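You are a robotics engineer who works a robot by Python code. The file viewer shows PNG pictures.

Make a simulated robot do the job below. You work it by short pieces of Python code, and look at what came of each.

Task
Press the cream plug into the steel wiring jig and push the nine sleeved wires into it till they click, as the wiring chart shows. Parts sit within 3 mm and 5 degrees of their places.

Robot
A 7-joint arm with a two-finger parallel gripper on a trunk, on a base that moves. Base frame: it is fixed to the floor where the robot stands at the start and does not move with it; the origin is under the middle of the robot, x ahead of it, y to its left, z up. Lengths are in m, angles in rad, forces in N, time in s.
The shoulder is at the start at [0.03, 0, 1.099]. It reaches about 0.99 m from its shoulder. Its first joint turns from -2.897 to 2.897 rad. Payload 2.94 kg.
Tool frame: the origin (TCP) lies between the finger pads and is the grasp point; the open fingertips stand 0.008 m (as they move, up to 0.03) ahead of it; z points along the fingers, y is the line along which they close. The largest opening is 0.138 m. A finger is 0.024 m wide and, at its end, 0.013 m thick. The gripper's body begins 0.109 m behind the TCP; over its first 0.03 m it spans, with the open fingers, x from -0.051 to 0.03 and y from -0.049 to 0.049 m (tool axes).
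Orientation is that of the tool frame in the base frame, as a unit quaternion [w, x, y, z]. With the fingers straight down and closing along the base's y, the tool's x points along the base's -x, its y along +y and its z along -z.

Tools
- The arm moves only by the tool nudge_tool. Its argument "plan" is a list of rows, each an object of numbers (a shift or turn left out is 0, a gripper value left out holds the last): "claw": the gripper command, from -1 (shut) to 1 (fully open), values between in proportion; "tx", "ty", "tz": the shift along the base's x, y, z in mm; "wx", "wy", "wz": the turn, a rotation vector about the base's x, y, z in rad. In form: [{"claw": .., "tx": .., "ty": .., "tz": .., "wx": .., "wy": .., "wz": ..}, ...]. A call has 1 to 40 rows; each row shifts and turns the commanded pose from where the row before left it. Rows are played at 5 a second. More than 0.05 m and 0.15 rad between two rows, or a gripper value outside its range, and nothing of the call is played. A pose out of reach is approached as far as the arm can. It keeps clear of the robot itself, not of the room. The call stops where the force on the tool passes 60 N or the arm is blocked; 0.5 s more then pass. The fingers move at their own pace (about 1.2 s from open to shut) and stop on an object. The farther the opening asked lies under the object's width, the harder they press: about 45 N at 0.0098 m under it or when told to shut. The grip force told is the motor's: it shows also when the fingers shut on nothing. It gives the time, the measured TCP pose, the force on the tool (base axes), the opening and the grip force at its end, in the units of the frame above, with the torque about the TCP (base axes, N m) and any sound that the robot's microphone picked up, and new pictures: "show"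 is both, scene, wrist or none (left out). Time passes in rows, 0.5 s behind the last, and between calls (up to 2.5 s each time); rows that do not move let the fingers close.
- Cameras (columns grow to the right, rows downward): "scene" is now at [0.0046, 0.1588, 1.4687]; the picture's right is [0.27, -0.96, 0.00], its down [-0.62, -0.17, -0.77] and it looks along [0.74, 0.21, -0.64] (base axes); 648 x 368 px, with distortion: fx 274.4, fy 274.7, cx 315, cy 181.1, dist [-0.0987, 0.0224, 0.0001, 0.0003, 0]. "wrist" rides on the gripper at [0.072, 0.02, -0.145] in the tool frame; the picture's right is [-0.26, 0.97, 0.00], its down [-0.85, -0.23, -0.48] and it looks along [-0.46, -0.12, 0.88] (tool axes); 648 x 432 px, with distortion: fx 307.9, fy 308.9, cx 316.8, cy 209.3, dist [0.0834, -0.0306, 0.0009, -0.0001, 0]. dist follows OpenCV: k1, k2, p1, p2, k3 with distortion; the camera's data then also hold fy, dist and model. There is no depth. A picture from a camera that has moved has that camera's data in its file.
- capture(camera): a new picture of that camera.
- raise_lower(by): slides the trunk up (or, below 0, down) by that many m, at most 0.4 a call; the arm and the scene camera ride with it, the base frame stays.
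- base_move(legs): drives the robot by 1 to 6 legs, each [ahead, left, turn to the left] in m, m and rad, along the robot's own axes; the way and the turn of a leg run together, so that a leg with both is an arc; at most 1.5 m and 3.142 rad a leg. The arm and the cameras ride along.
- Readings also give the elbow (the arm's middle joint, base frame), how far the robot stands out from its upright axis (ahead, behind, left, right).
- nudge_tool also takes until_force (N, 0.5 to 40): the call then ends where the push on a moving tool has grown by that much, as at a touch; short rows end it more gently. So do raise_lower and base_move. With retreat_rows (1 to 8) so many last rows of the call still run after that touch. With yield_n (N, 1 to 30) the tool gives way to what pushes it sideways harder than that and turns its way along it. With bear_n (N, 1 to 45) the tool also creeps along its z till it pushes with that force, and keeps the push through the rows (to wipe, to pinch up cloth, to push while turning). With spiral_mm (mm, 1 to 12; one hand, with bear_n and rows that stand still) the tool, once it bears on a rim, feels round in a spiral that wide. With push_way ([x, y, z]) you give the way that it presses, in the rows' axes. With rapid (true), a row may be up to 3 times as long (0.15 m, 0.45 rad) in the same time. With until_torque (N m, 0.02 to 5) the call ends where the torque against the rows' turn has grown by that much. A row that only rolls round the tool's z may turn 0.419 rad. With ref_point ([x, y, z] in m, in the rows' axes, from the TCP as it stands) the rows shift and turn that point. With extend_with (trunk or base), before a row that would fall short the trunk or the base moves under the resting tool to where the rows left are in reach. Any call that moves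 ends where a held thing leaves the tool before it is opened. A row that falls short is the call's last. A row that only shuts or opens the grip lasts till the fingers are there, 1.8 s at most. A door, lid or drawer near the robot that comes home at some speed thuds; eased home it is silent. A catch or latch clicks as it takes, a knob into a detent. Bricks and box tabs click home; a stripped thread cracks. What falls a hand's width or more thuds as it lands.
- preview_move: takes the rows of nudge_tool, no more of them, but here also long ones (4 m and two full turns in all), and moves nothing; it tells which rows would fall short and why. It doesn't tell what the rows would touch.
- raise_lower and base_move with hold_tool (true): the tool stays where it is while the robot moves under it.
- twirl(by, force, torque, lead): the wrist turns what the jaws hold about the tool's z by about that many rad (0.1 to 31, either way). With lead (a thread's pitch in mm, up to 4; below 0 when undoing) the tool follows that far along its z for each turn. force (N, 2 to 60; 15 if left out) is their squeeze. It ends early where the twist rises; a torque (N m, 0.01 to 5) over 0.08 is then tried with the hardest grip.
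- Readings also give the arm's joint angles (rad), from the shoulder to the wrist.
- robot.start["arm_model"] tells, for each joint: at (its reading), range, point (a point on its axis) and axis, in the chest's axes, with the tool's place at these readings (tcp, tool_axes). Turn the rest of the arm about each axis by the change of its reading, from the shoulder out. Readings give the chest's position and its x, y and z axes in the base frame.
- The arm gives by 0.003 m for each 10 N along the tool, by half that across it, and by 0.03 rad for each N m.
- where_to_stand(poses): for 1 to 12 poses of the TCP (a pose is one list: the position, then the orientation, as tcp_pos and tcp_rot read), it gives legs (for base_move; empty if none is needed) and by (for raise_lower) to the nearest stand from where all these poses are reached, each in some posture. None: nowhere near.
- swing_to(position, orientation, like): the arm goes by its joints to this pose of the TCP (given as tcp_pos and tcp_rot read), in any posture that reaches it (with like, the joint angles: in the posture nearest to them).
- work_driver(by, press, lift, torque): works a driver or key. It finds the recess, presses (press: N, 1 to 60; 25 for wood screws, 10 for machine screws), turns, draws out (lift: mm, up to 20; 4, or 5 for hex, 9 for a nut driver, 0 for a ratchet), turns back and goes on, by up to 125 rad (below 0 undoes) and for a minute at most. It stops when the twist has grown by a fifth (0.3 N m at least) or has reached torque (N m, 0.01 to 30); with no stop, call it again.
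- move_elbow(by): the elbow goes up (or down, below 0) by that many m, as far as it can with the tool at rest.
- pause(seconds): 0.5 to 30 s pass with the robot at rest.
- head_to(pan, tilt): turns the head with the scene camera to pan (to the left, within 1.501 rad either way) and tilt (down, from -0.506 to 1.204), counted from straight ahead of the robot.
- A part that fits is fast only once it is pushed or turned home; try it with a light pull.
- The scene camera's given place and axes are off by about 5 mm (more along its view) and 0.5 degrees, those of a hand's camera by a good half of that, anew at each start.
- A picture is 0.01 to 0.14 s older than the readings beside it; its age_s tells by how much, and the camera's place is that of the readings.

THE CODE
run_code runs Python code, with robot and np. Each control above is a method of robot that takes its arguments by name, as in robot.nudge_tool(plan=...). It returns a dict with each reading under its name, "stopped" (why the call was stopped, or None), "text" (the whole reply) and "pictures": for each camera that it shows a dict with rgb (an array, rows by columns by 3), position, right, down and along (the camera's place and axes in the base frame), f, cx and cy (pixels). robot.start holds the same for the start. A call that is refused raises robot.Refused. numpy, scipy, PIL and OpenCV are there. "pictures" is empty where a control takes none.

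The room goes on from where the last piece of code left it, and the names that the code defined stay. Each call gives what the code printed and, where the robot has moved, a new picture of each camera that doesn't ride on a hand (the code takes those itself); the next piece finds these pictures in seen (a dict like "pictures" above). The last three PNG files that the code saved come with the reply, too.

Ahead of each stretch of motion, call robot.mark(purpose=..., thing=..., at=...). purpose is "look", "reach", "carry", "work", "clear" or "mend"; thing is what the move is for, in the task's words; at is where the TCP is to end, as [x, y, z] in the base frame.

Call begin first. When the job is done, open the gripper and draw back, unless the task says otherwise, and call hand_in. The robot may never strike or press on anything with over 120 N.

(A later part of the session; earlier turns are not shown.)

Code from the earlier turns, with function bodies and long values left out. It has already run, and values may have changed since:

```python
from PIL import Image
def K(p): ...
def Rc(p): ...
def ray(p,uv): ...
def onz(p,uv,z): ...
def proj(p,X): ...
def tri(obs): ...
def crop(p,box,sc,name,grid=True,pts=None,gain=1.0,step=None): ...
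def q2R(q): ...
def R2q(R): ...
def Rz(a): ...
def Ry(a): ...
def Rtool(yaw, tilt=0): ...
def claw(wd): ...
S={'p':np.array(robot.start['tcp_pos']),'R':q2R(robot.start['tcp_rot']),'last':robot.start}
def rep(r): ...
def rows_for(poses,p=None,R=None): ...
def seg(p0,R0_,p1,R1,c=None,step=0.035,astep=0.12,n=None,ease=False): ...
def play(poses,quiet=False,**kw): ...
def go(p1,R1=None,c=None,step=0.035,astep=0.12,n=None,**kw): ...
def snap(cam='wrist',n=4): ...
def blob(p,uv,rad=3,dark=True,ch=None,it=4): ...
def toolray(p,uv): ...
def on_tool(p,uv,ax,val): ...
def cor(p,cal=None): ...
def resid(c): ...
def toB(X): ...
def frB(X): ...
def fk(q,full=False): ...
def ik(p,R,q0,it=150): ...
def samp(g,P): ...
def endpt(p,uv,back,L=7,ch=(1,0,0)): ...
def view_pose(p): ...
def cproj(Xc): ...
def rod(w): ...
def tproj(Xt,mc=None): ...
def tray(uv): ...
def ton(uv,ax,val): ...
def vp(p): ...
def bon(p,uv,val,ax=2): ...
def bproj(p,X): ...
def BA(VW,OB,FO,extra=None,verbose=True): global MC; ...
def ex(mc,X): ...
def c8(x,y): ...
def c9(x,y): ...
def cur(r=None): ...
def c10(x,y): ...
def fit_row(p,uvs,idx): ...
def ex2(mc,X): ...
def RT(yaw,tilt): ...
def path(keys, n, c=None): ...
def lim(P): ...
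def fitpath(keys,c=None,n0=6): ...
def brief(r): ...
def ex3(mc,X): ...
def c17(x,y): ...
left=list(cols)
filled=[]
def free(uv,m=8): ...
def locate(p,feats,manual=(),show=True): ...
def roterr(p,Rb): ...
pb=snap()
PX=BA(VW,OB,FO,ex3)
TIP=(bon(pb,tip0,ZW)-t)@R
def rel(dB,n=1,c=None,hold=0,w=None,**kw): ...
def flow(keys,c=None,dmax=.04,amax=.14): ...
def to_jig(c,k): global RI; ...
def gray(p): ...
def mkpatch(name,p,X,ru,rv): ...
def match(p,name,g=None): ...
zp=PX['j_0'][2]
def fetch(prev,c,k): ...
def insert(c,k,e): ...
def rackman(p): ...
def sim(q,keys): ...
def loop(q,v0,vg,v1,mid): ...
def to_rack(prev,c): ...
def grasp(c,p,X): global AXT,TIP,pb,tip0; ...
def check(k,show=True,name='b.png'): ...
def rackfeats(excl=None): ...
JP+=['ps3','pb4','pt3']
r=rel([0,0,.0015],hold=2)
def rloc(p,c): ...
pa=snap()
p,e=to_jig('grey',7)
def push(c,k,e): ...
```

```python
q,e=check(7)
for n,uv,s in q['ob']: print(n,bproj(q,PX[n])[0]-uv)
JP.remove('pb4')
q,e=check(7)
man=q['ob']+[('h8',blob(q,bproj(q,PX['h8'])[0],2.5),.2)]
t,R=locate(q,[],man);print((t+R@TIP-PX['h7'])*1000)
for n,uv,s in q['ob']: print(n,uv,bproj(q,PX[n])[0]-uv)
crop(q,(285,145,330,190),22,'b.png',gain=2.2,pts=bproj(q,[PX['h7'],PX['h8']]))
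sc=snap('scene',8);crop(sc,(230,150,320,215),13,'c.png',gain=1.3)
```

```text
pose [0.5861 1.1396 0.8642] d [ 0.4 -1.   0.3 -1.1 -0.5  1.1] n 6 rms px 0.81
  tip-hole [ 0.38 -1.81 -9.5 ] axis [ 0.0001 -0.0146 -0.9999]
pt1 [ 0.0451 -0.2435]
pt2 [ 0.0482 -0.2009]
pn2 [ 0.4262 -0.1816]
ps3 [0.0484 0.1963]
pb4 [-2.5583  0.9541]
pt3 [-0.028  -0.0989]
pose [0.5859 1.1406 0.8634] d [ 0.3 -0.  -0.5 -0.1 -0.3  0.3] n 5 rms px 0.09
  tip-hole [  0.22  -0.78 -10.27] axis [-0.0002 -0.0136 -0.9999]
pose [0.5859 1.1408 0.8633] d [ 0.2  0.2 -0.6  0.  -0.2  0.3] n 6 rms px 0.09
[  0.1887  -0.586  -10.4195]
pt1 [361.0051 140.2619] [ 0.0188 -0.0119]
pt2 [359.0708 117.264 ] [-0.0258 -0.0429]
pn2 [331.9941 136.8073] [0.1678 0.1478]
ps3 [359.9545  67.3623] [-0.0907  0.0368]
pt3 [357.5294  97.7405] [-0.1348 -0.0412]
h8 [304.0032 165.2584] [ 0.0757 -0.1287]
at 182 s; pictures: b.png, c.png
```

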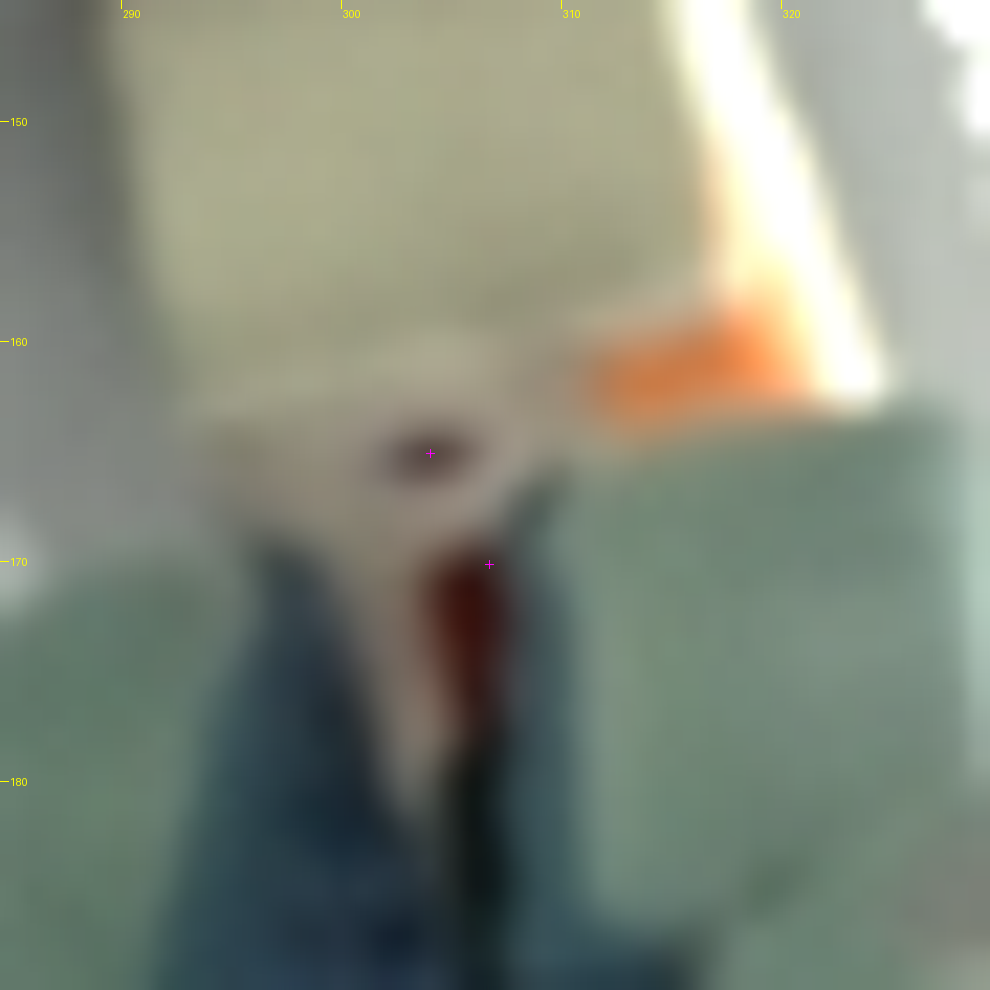

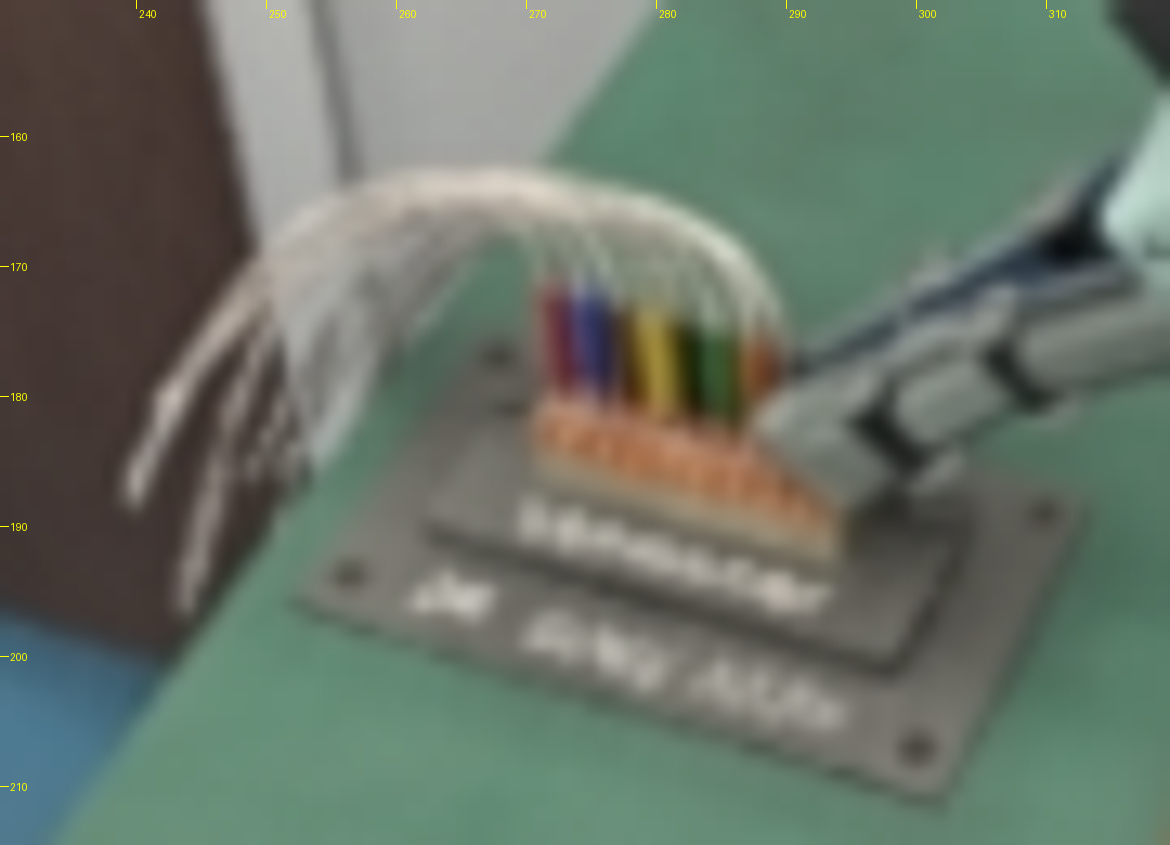

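```python
pa,X=to_rack('grey','purple');print([o[0] for o in pa.get('ob',[])])
assert np.linalg.norm(X-PX['tip_purple'])<.002
grasp('purple',pa,X);print(view_pose(pb)[0],[o[0] for o in pb.get('ob',[])])
p,e=to_jig('purple',8)
for n,uv,s in p['ob']: print(n,bproj(p,PX[n])[0]-uv)
```

```text
18 every row is in reach
None t 187.8 tcp [0.5575 0.8619 0.8546] cmd [0.5564 0.8625 0.8536] F [-0.3657  1.1473 -0.2   ] w 0.0179 0.0 heard None [-0.527, 0.963, -0.625, 1.332, 0.463, 1.81, -0.169]
pose [0.5575 0.8611 0.8552] d [-0.1 -0.5  0.2  0.1  0.   0.3] n 2 rms px 0.26
tip now [0.514  0.8631 0.8125] was [0.5135 0.8625 0.8125]
['rrf', 's_ts']
pose [0.5556 0.8627 0.8359] d [-0.8  0.2 -0.1  0.1  0.1 -0. ] n 3 rms px 0.3
to go [-0.1464 -0.1631 -0.2629] moved [-0.4036 -0.5401  0.    ]
None t 189.8 tcp [0.5564 0.862  0.8361] cmd [0.5555 0.8636 0.8344] F [ 0.0723  0.0082 -0.15  ] w 0.0058 43.7 heard None [-0.524, 0.99, -0.611, 1.337, 0.473, 1.777, -0.169]
pose [0.5558 0.8632 0.8359] d [-0.5  0.6 -0.1  0.1  0.1 -0.1] n 2 rms px 0.26
tip [303.5394 154.1321] [0.5134 0.8635 0.8125] tool [0.0134 0.0001 0.0466] axis [ 0.7059 -0.0025  0.7084] height over wire 0.02340241406749921
[0.5563 0.8625 0.836 ] ['rrf', 'rrb']
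20 (np.float64(36.19842753985939), np.float64(0.14134905903158965)) every row is in reach
None t 194.3 tcp [0.5872 1.1296 0.8839] cmd [0.5858 1.131  0.8812] F [ 0.2994 -0.2009 -0.4   ] w 0.0058 44.2 heard None [-0.614, 0.534, -0.281, 1.895, 1.29, 0.899, -2.131]
pose [0.5879 1.1298 0.8843] d [ 0.4  0.6  0.1  0.1 -0.3  0.1] n 9 rms px 0.06
  tip-hole [ 1.91 -3.16 10.13] axis [-0.0011 -0.0009 -1.    ]
pt0 [-0.036  -0.0628]
pt1 [-0.0077 -0.0139]
pt2 [-0.0146 -0.006 ]
pn1 [0.0595 0.0527]
pn2 [0.0769 0.0948]
ps4 [-0.0088 -0.008 ]
ps3 [-0.0757  0.0412]
pt3 [-0.1315 -0.0313]
h8 [ 0.0733 -0.0261]
at 194 s; pictures: scene, b.png, a.png, c.png
```

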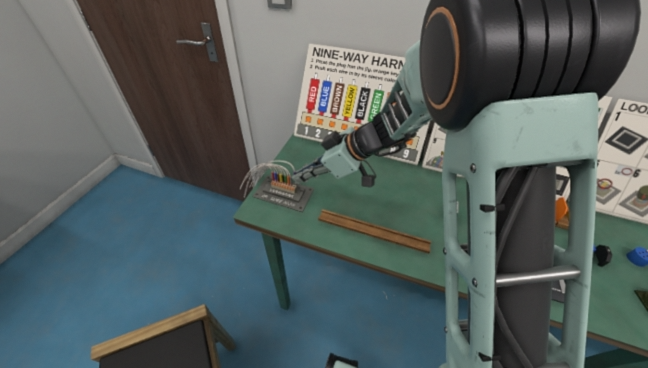

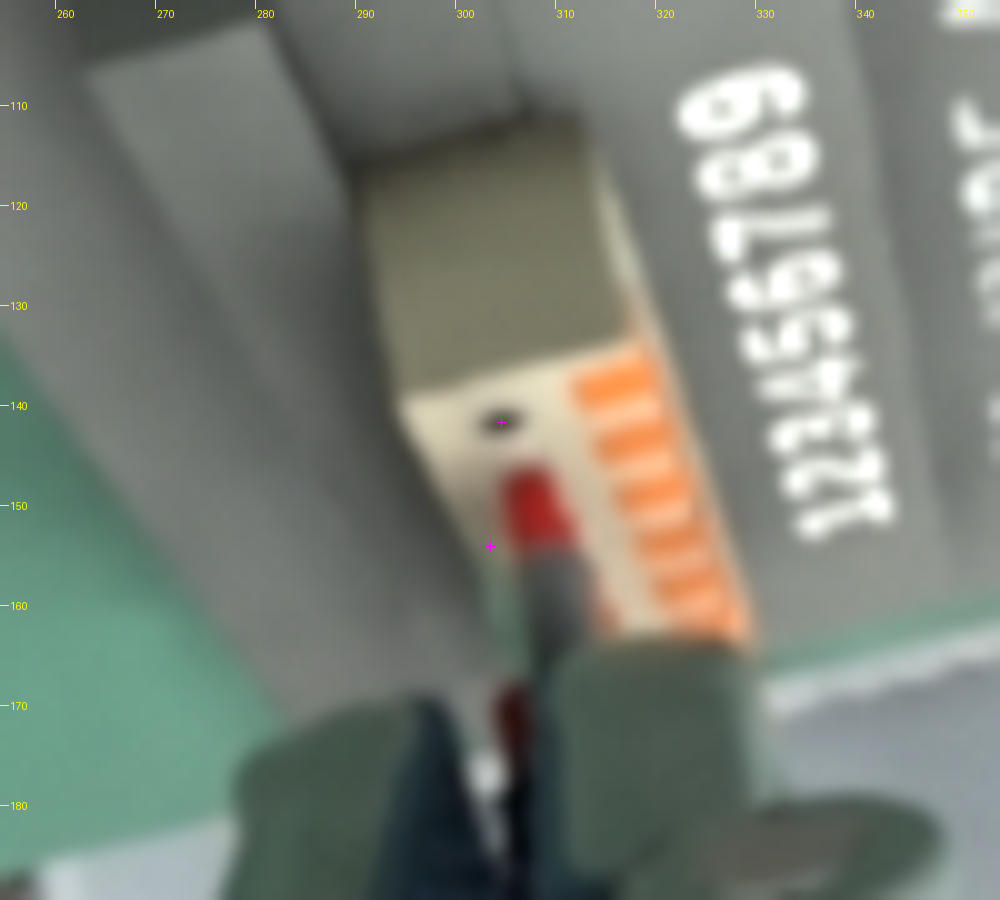

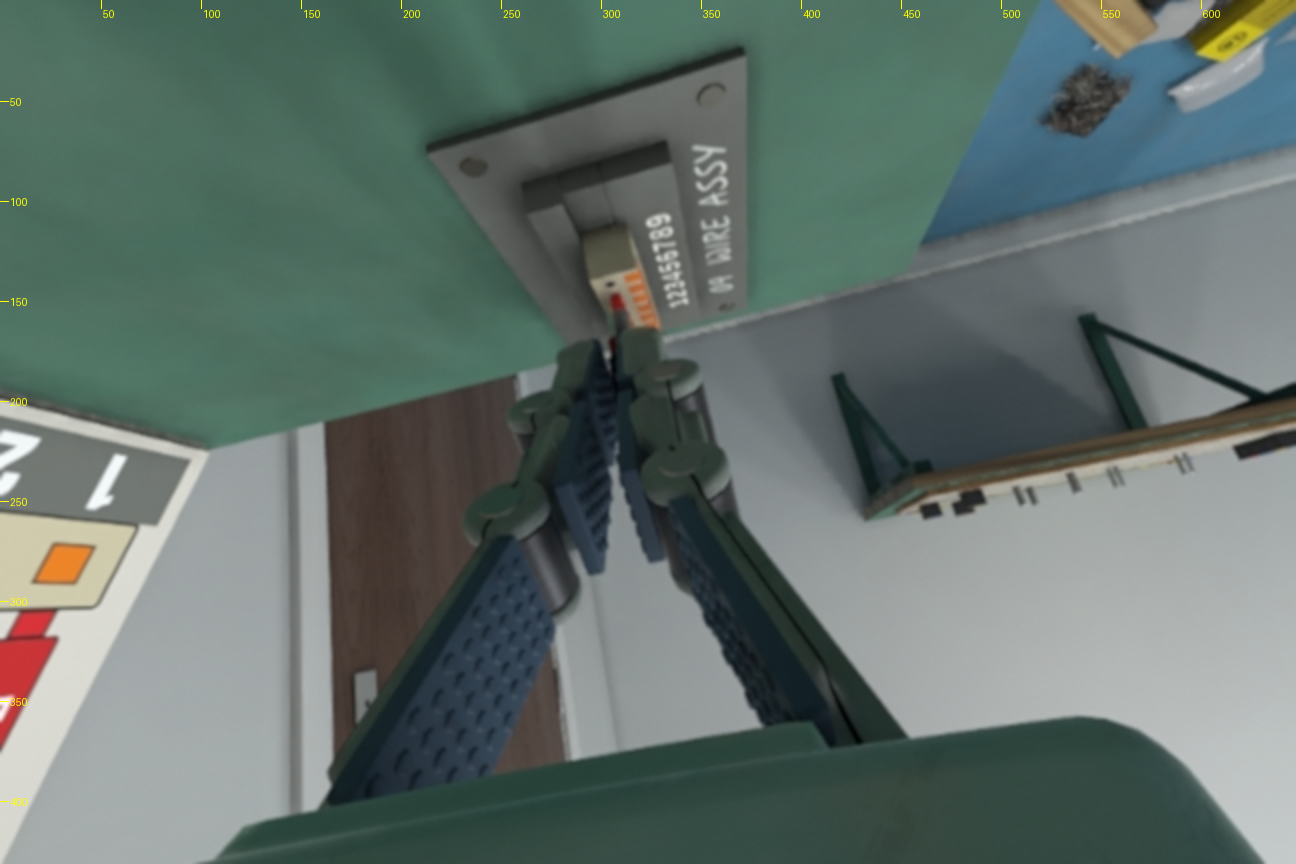

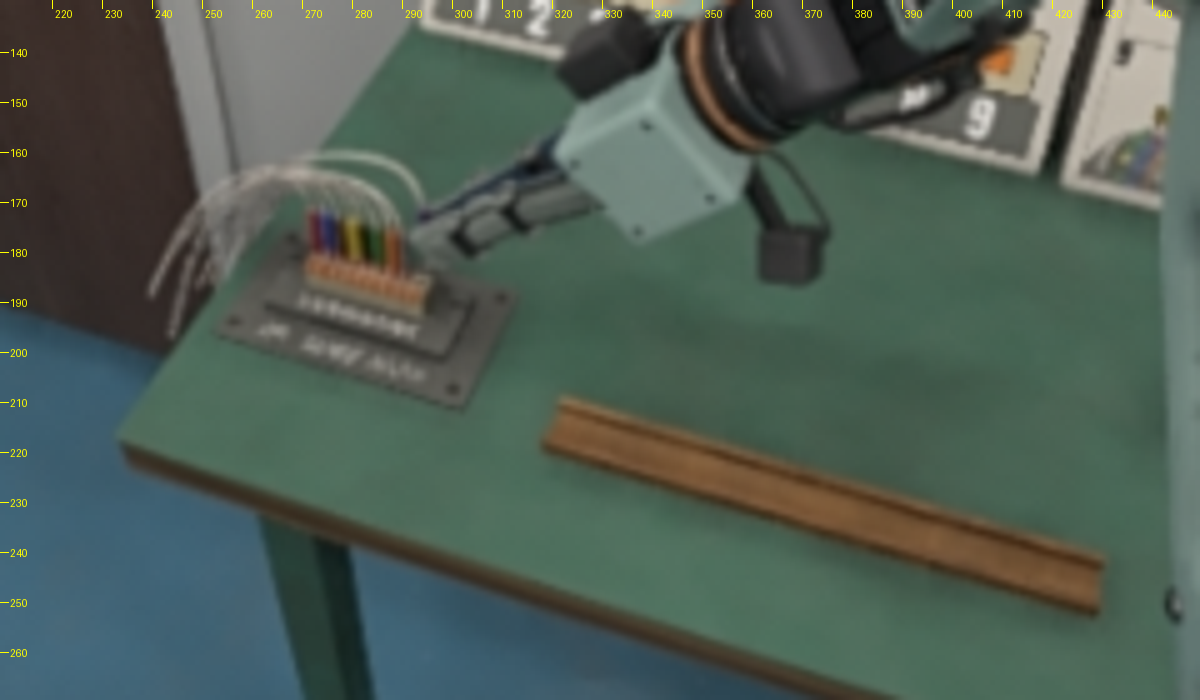

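```python
insert('purple',8,e*[.5,.8,.9])
```

```text
pose [0.5871 1.1332 0.8776] d [ 0.5 -0.8 -0.2 -0.1 -0.3  0.6] n 9 rms px 0.08
  tip-hole [1.09 0.26 3.42] axis [-0.0014 -0.0008 -1.    ]
pose [0.5858 1.1332 0.8754] d [-0.1 -0.6  0.  -0.  -0.2  0.5] n 8 rms px 0.08
  tip-hole [-0.25  0.19  1.16] axis [-0.0017 -0.0015 -1.    ]
None t 196.8 tcp [0.5853 1.1318 0.8705] cmd [0.5837 1.1328 0.8685] F [0.9605 2.1278 2.7   ] w 0.0058 43.5 heard None [-0.609, 0.553, -0.264, 1.909, 1.328, 0.878, -2.176]
pose [0.5854 1.1329 0.8712] d [ 0.5  0.2  0.4  0.2 -0.2  0.2] n 6 rms px 0.07
  tip-hole [-0.41  0.04 -2.89] axis [ 0.0019  0.0015 -1.    ]
None t 197.8 tcp [0.585  1.1323 0.8628] cmd [0.5837 1.1328 0.8557] F [ 1.8646  0.9865 10.1   ] w 0.0058 43.7 heard snap [-0.595, 0.574, -0.251, 1.915, 1.354, 0.874, -2.213]
pose [0.5855 1.1323 0.8627] d [-0.5  0.  -0.5 -0.2 -0.1  0.5] n 5 rms px 0.11
  tip-hole [ -0.28  -0.21 -11.22] axis [ 0.0029  0.0107 -0.9999]
None t 198.8 tcp [0.585  1.1327 0.8633] cmd [0.5837 1.1328 0.8646] F [ 3.6433  2.5218 -3.45  ] w 0.0058 43.9 heard None [-0.625, 0.567, -0.283, 1.911, 1.342, 0.88, -2.187]
pose [0.5854 1.133  0.863 ] d [ 0.  -0.3 -0.2  0.2  0.2  0.1] n 6 rms px 0.09
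  tip-hole [ -0.47  -0.12 -11.23] axis [-0.0004 -0.0042 -1.    ]
rise under pull -0.014453454151408529
at 199 s; pictures: scene, a.png, b.png, c.png
```

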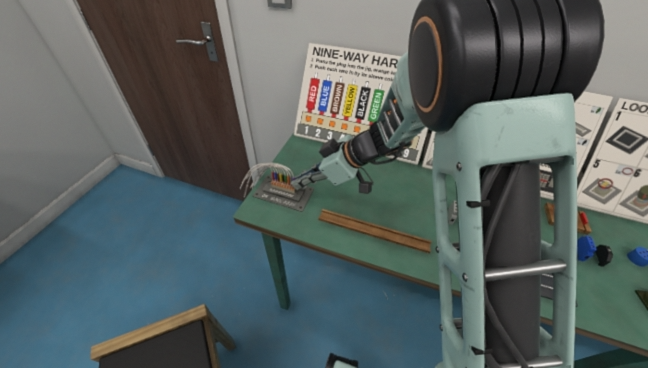

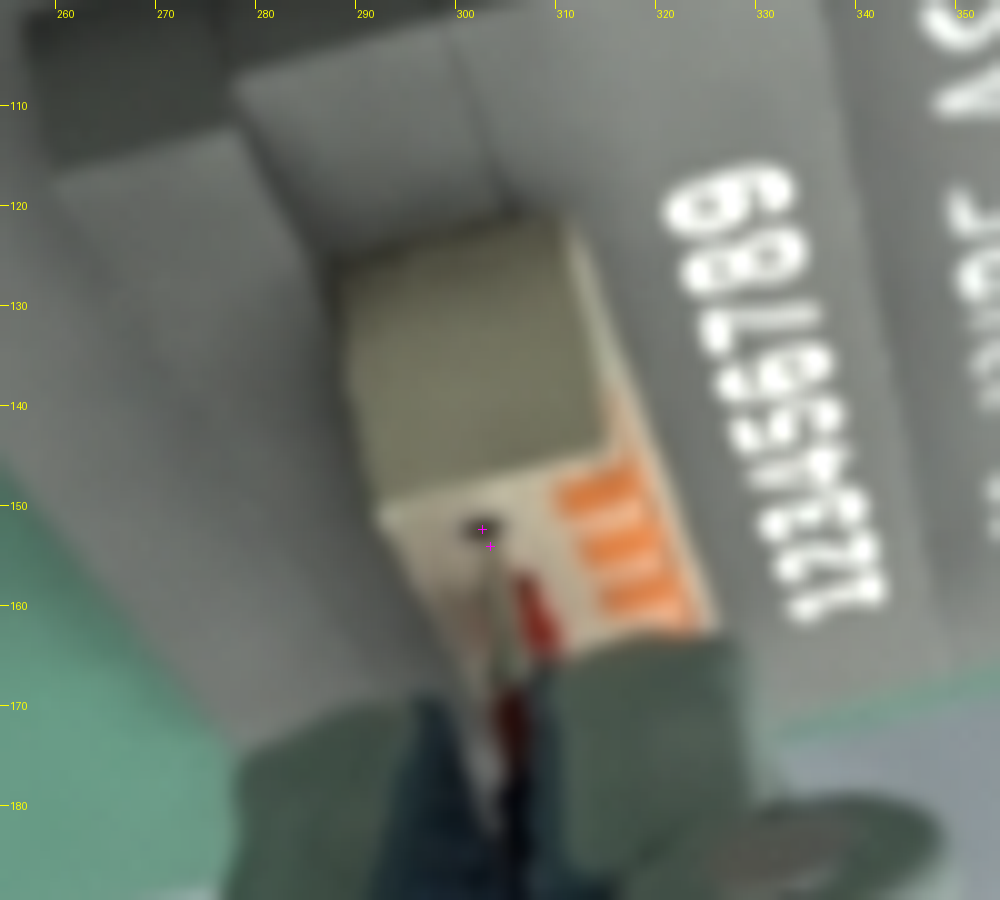

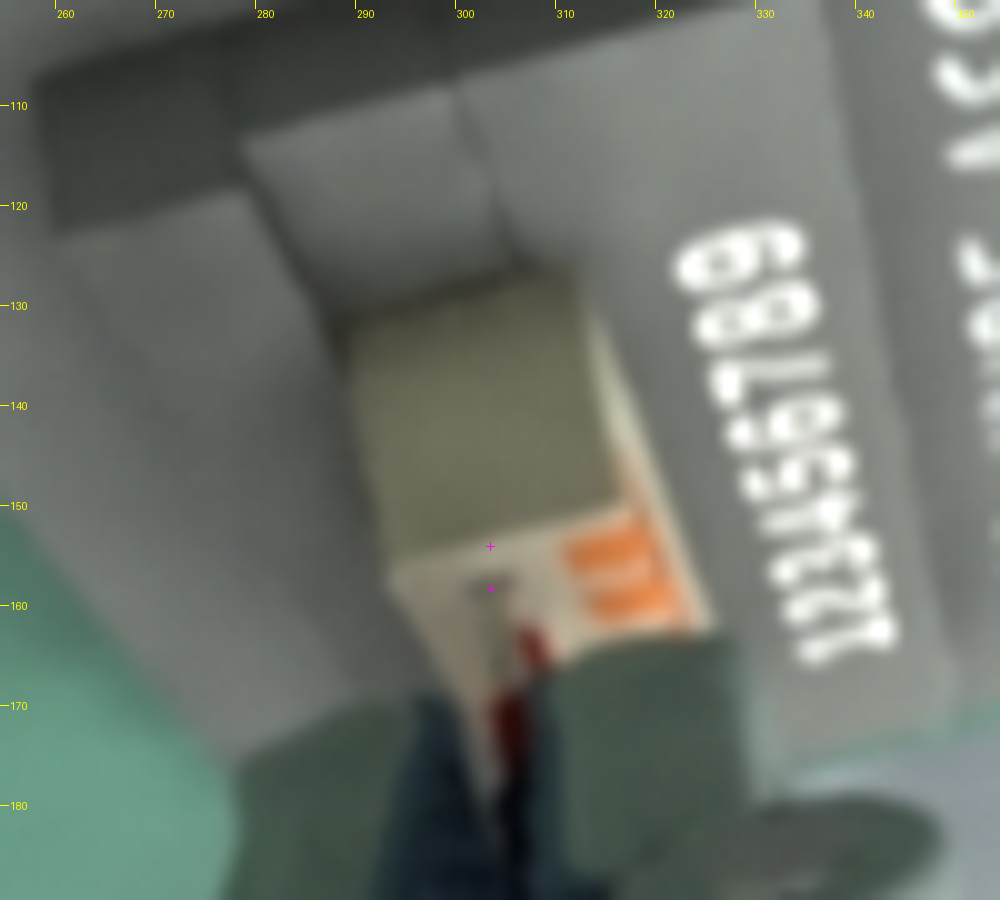

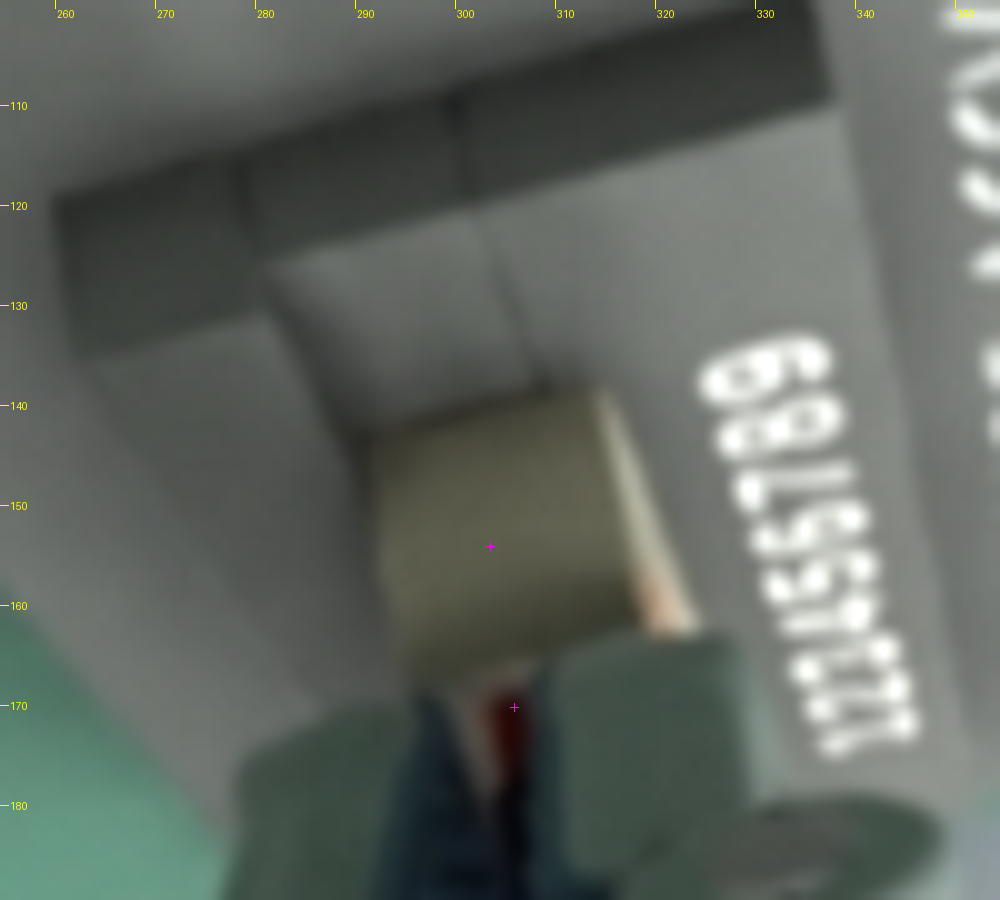

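```python
c0=toB(S['p']);end=np.array([.50,1.07,.94])
robot.mark(purpose='clear',thing='purple wire',at=frB(end).tolist())
a=frB(c0+[0,-.025,.02])
r=play([(S['p'],S['R'],claw(.022)),(frB(c0+[0,-.006,.005]),S['R']),(a,S['R'])]+seg(a,S['R'],frB(end),RT(68,42),1.0,n=6),quiet=True);brief(r)
pf=snap(n=6);sc=snap('scene',8)
uv=bproj(pf,PX['h4']+[0,0,.012])[0].astype(int)
crop(pf,(uv[0]-65,max(0,uv[1]-60),uv[0]+65,uv[1]+60),9,'a.png',gain=1.5,grid=False,pts=bproj(pf,[PX['h%d'%i]+[0,0,z] for i in range(9) for z in(0,.033)]))
Image.open('a.png').rotate(180).save('a.png')
crop(sc,(225,40,445,260),5,'b.png',gain=1.2)
crop(pf,(0,0,648,432),2,'c.png')
```

```text
None t 201.7 tcp [0.5012 1.0715 0.9422] cmd [0.5  1.07 0.94] F [ 0.5224 -0.217   0.5   ] w 0.1378 0.1 heard None [-0.761, 0.037, -0.288, 2.358, 1.285, 0.482, -1.813]
at 202 s; pictures: scene, a.png, b.png, c.png
```

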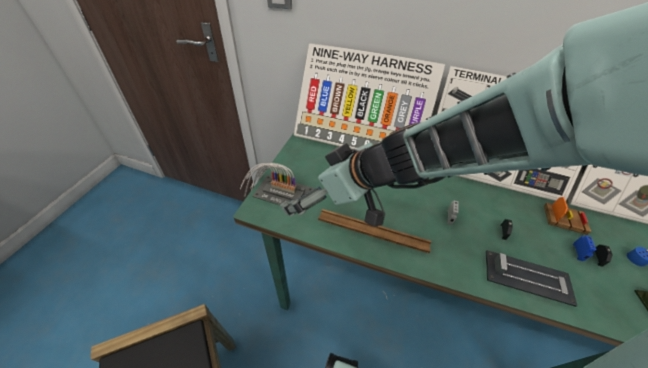

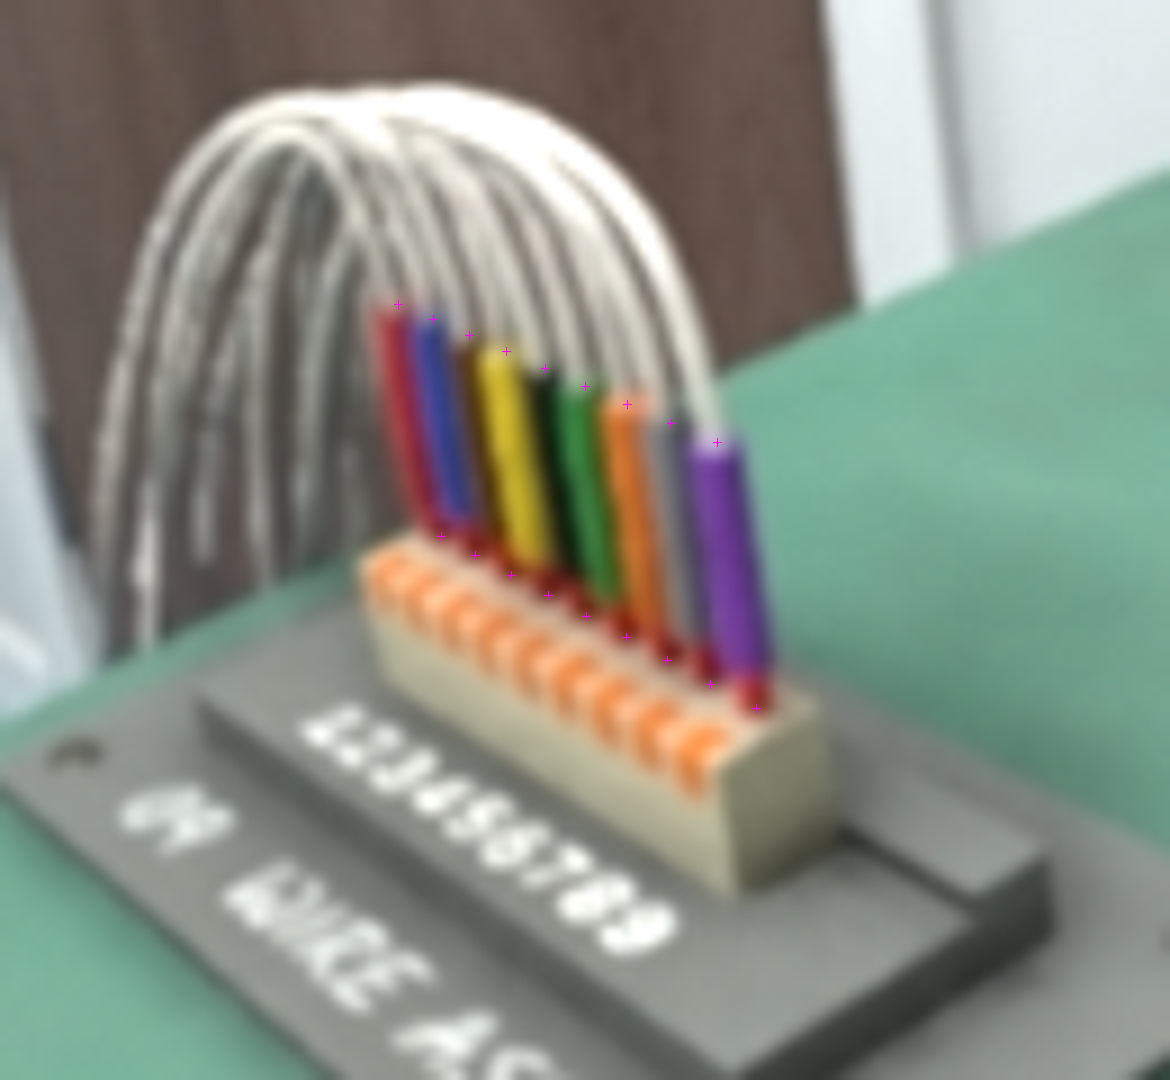

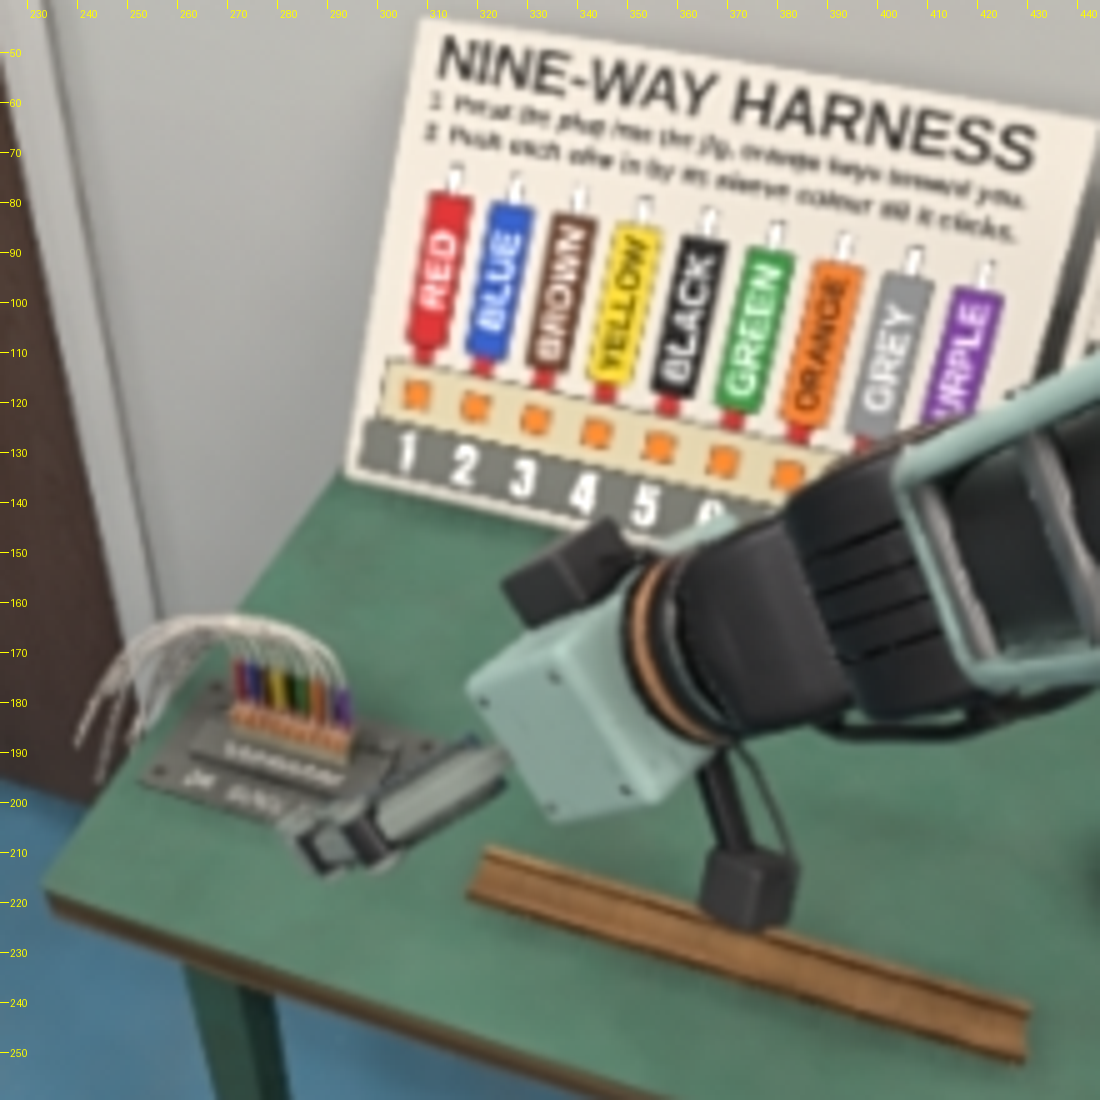

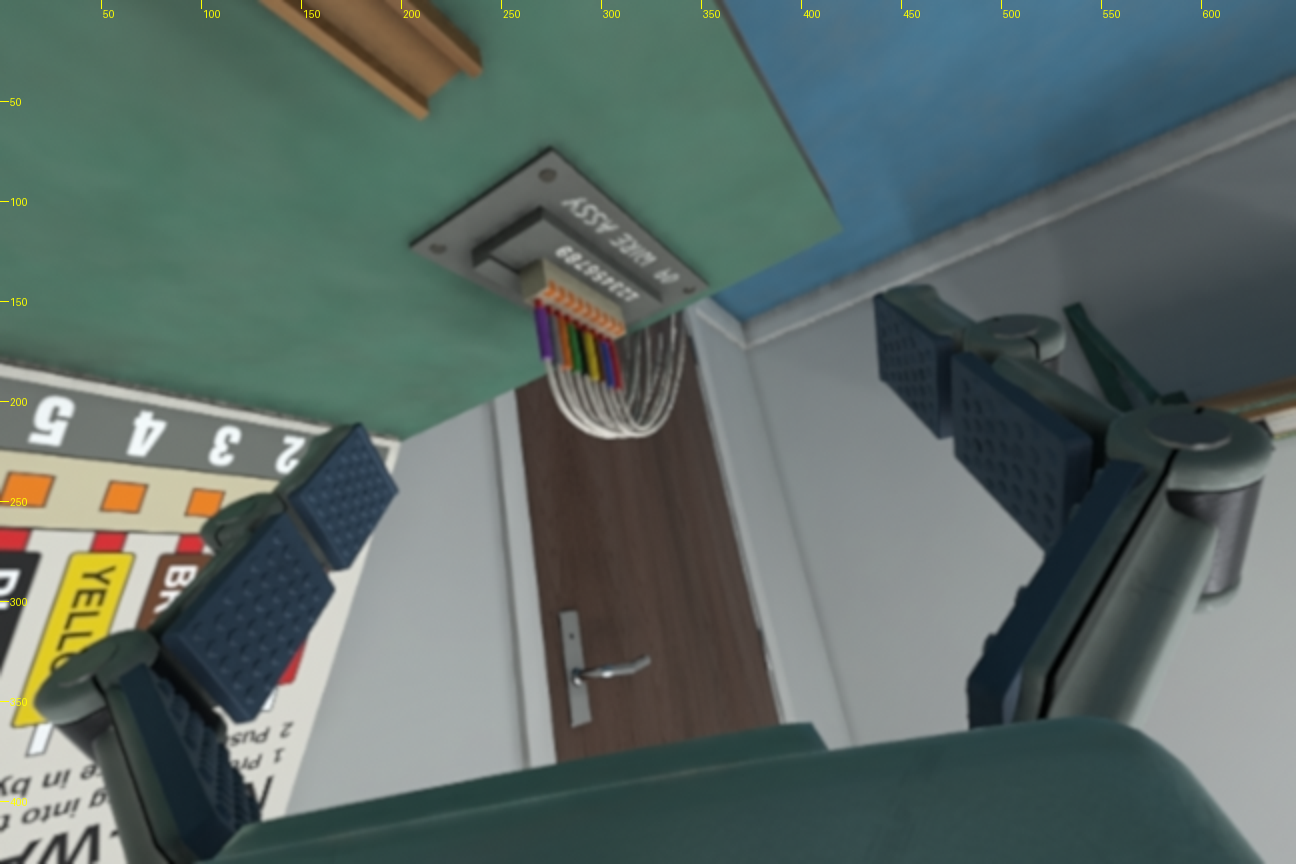

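Request:
hand_in()

```text
Handed in.
```

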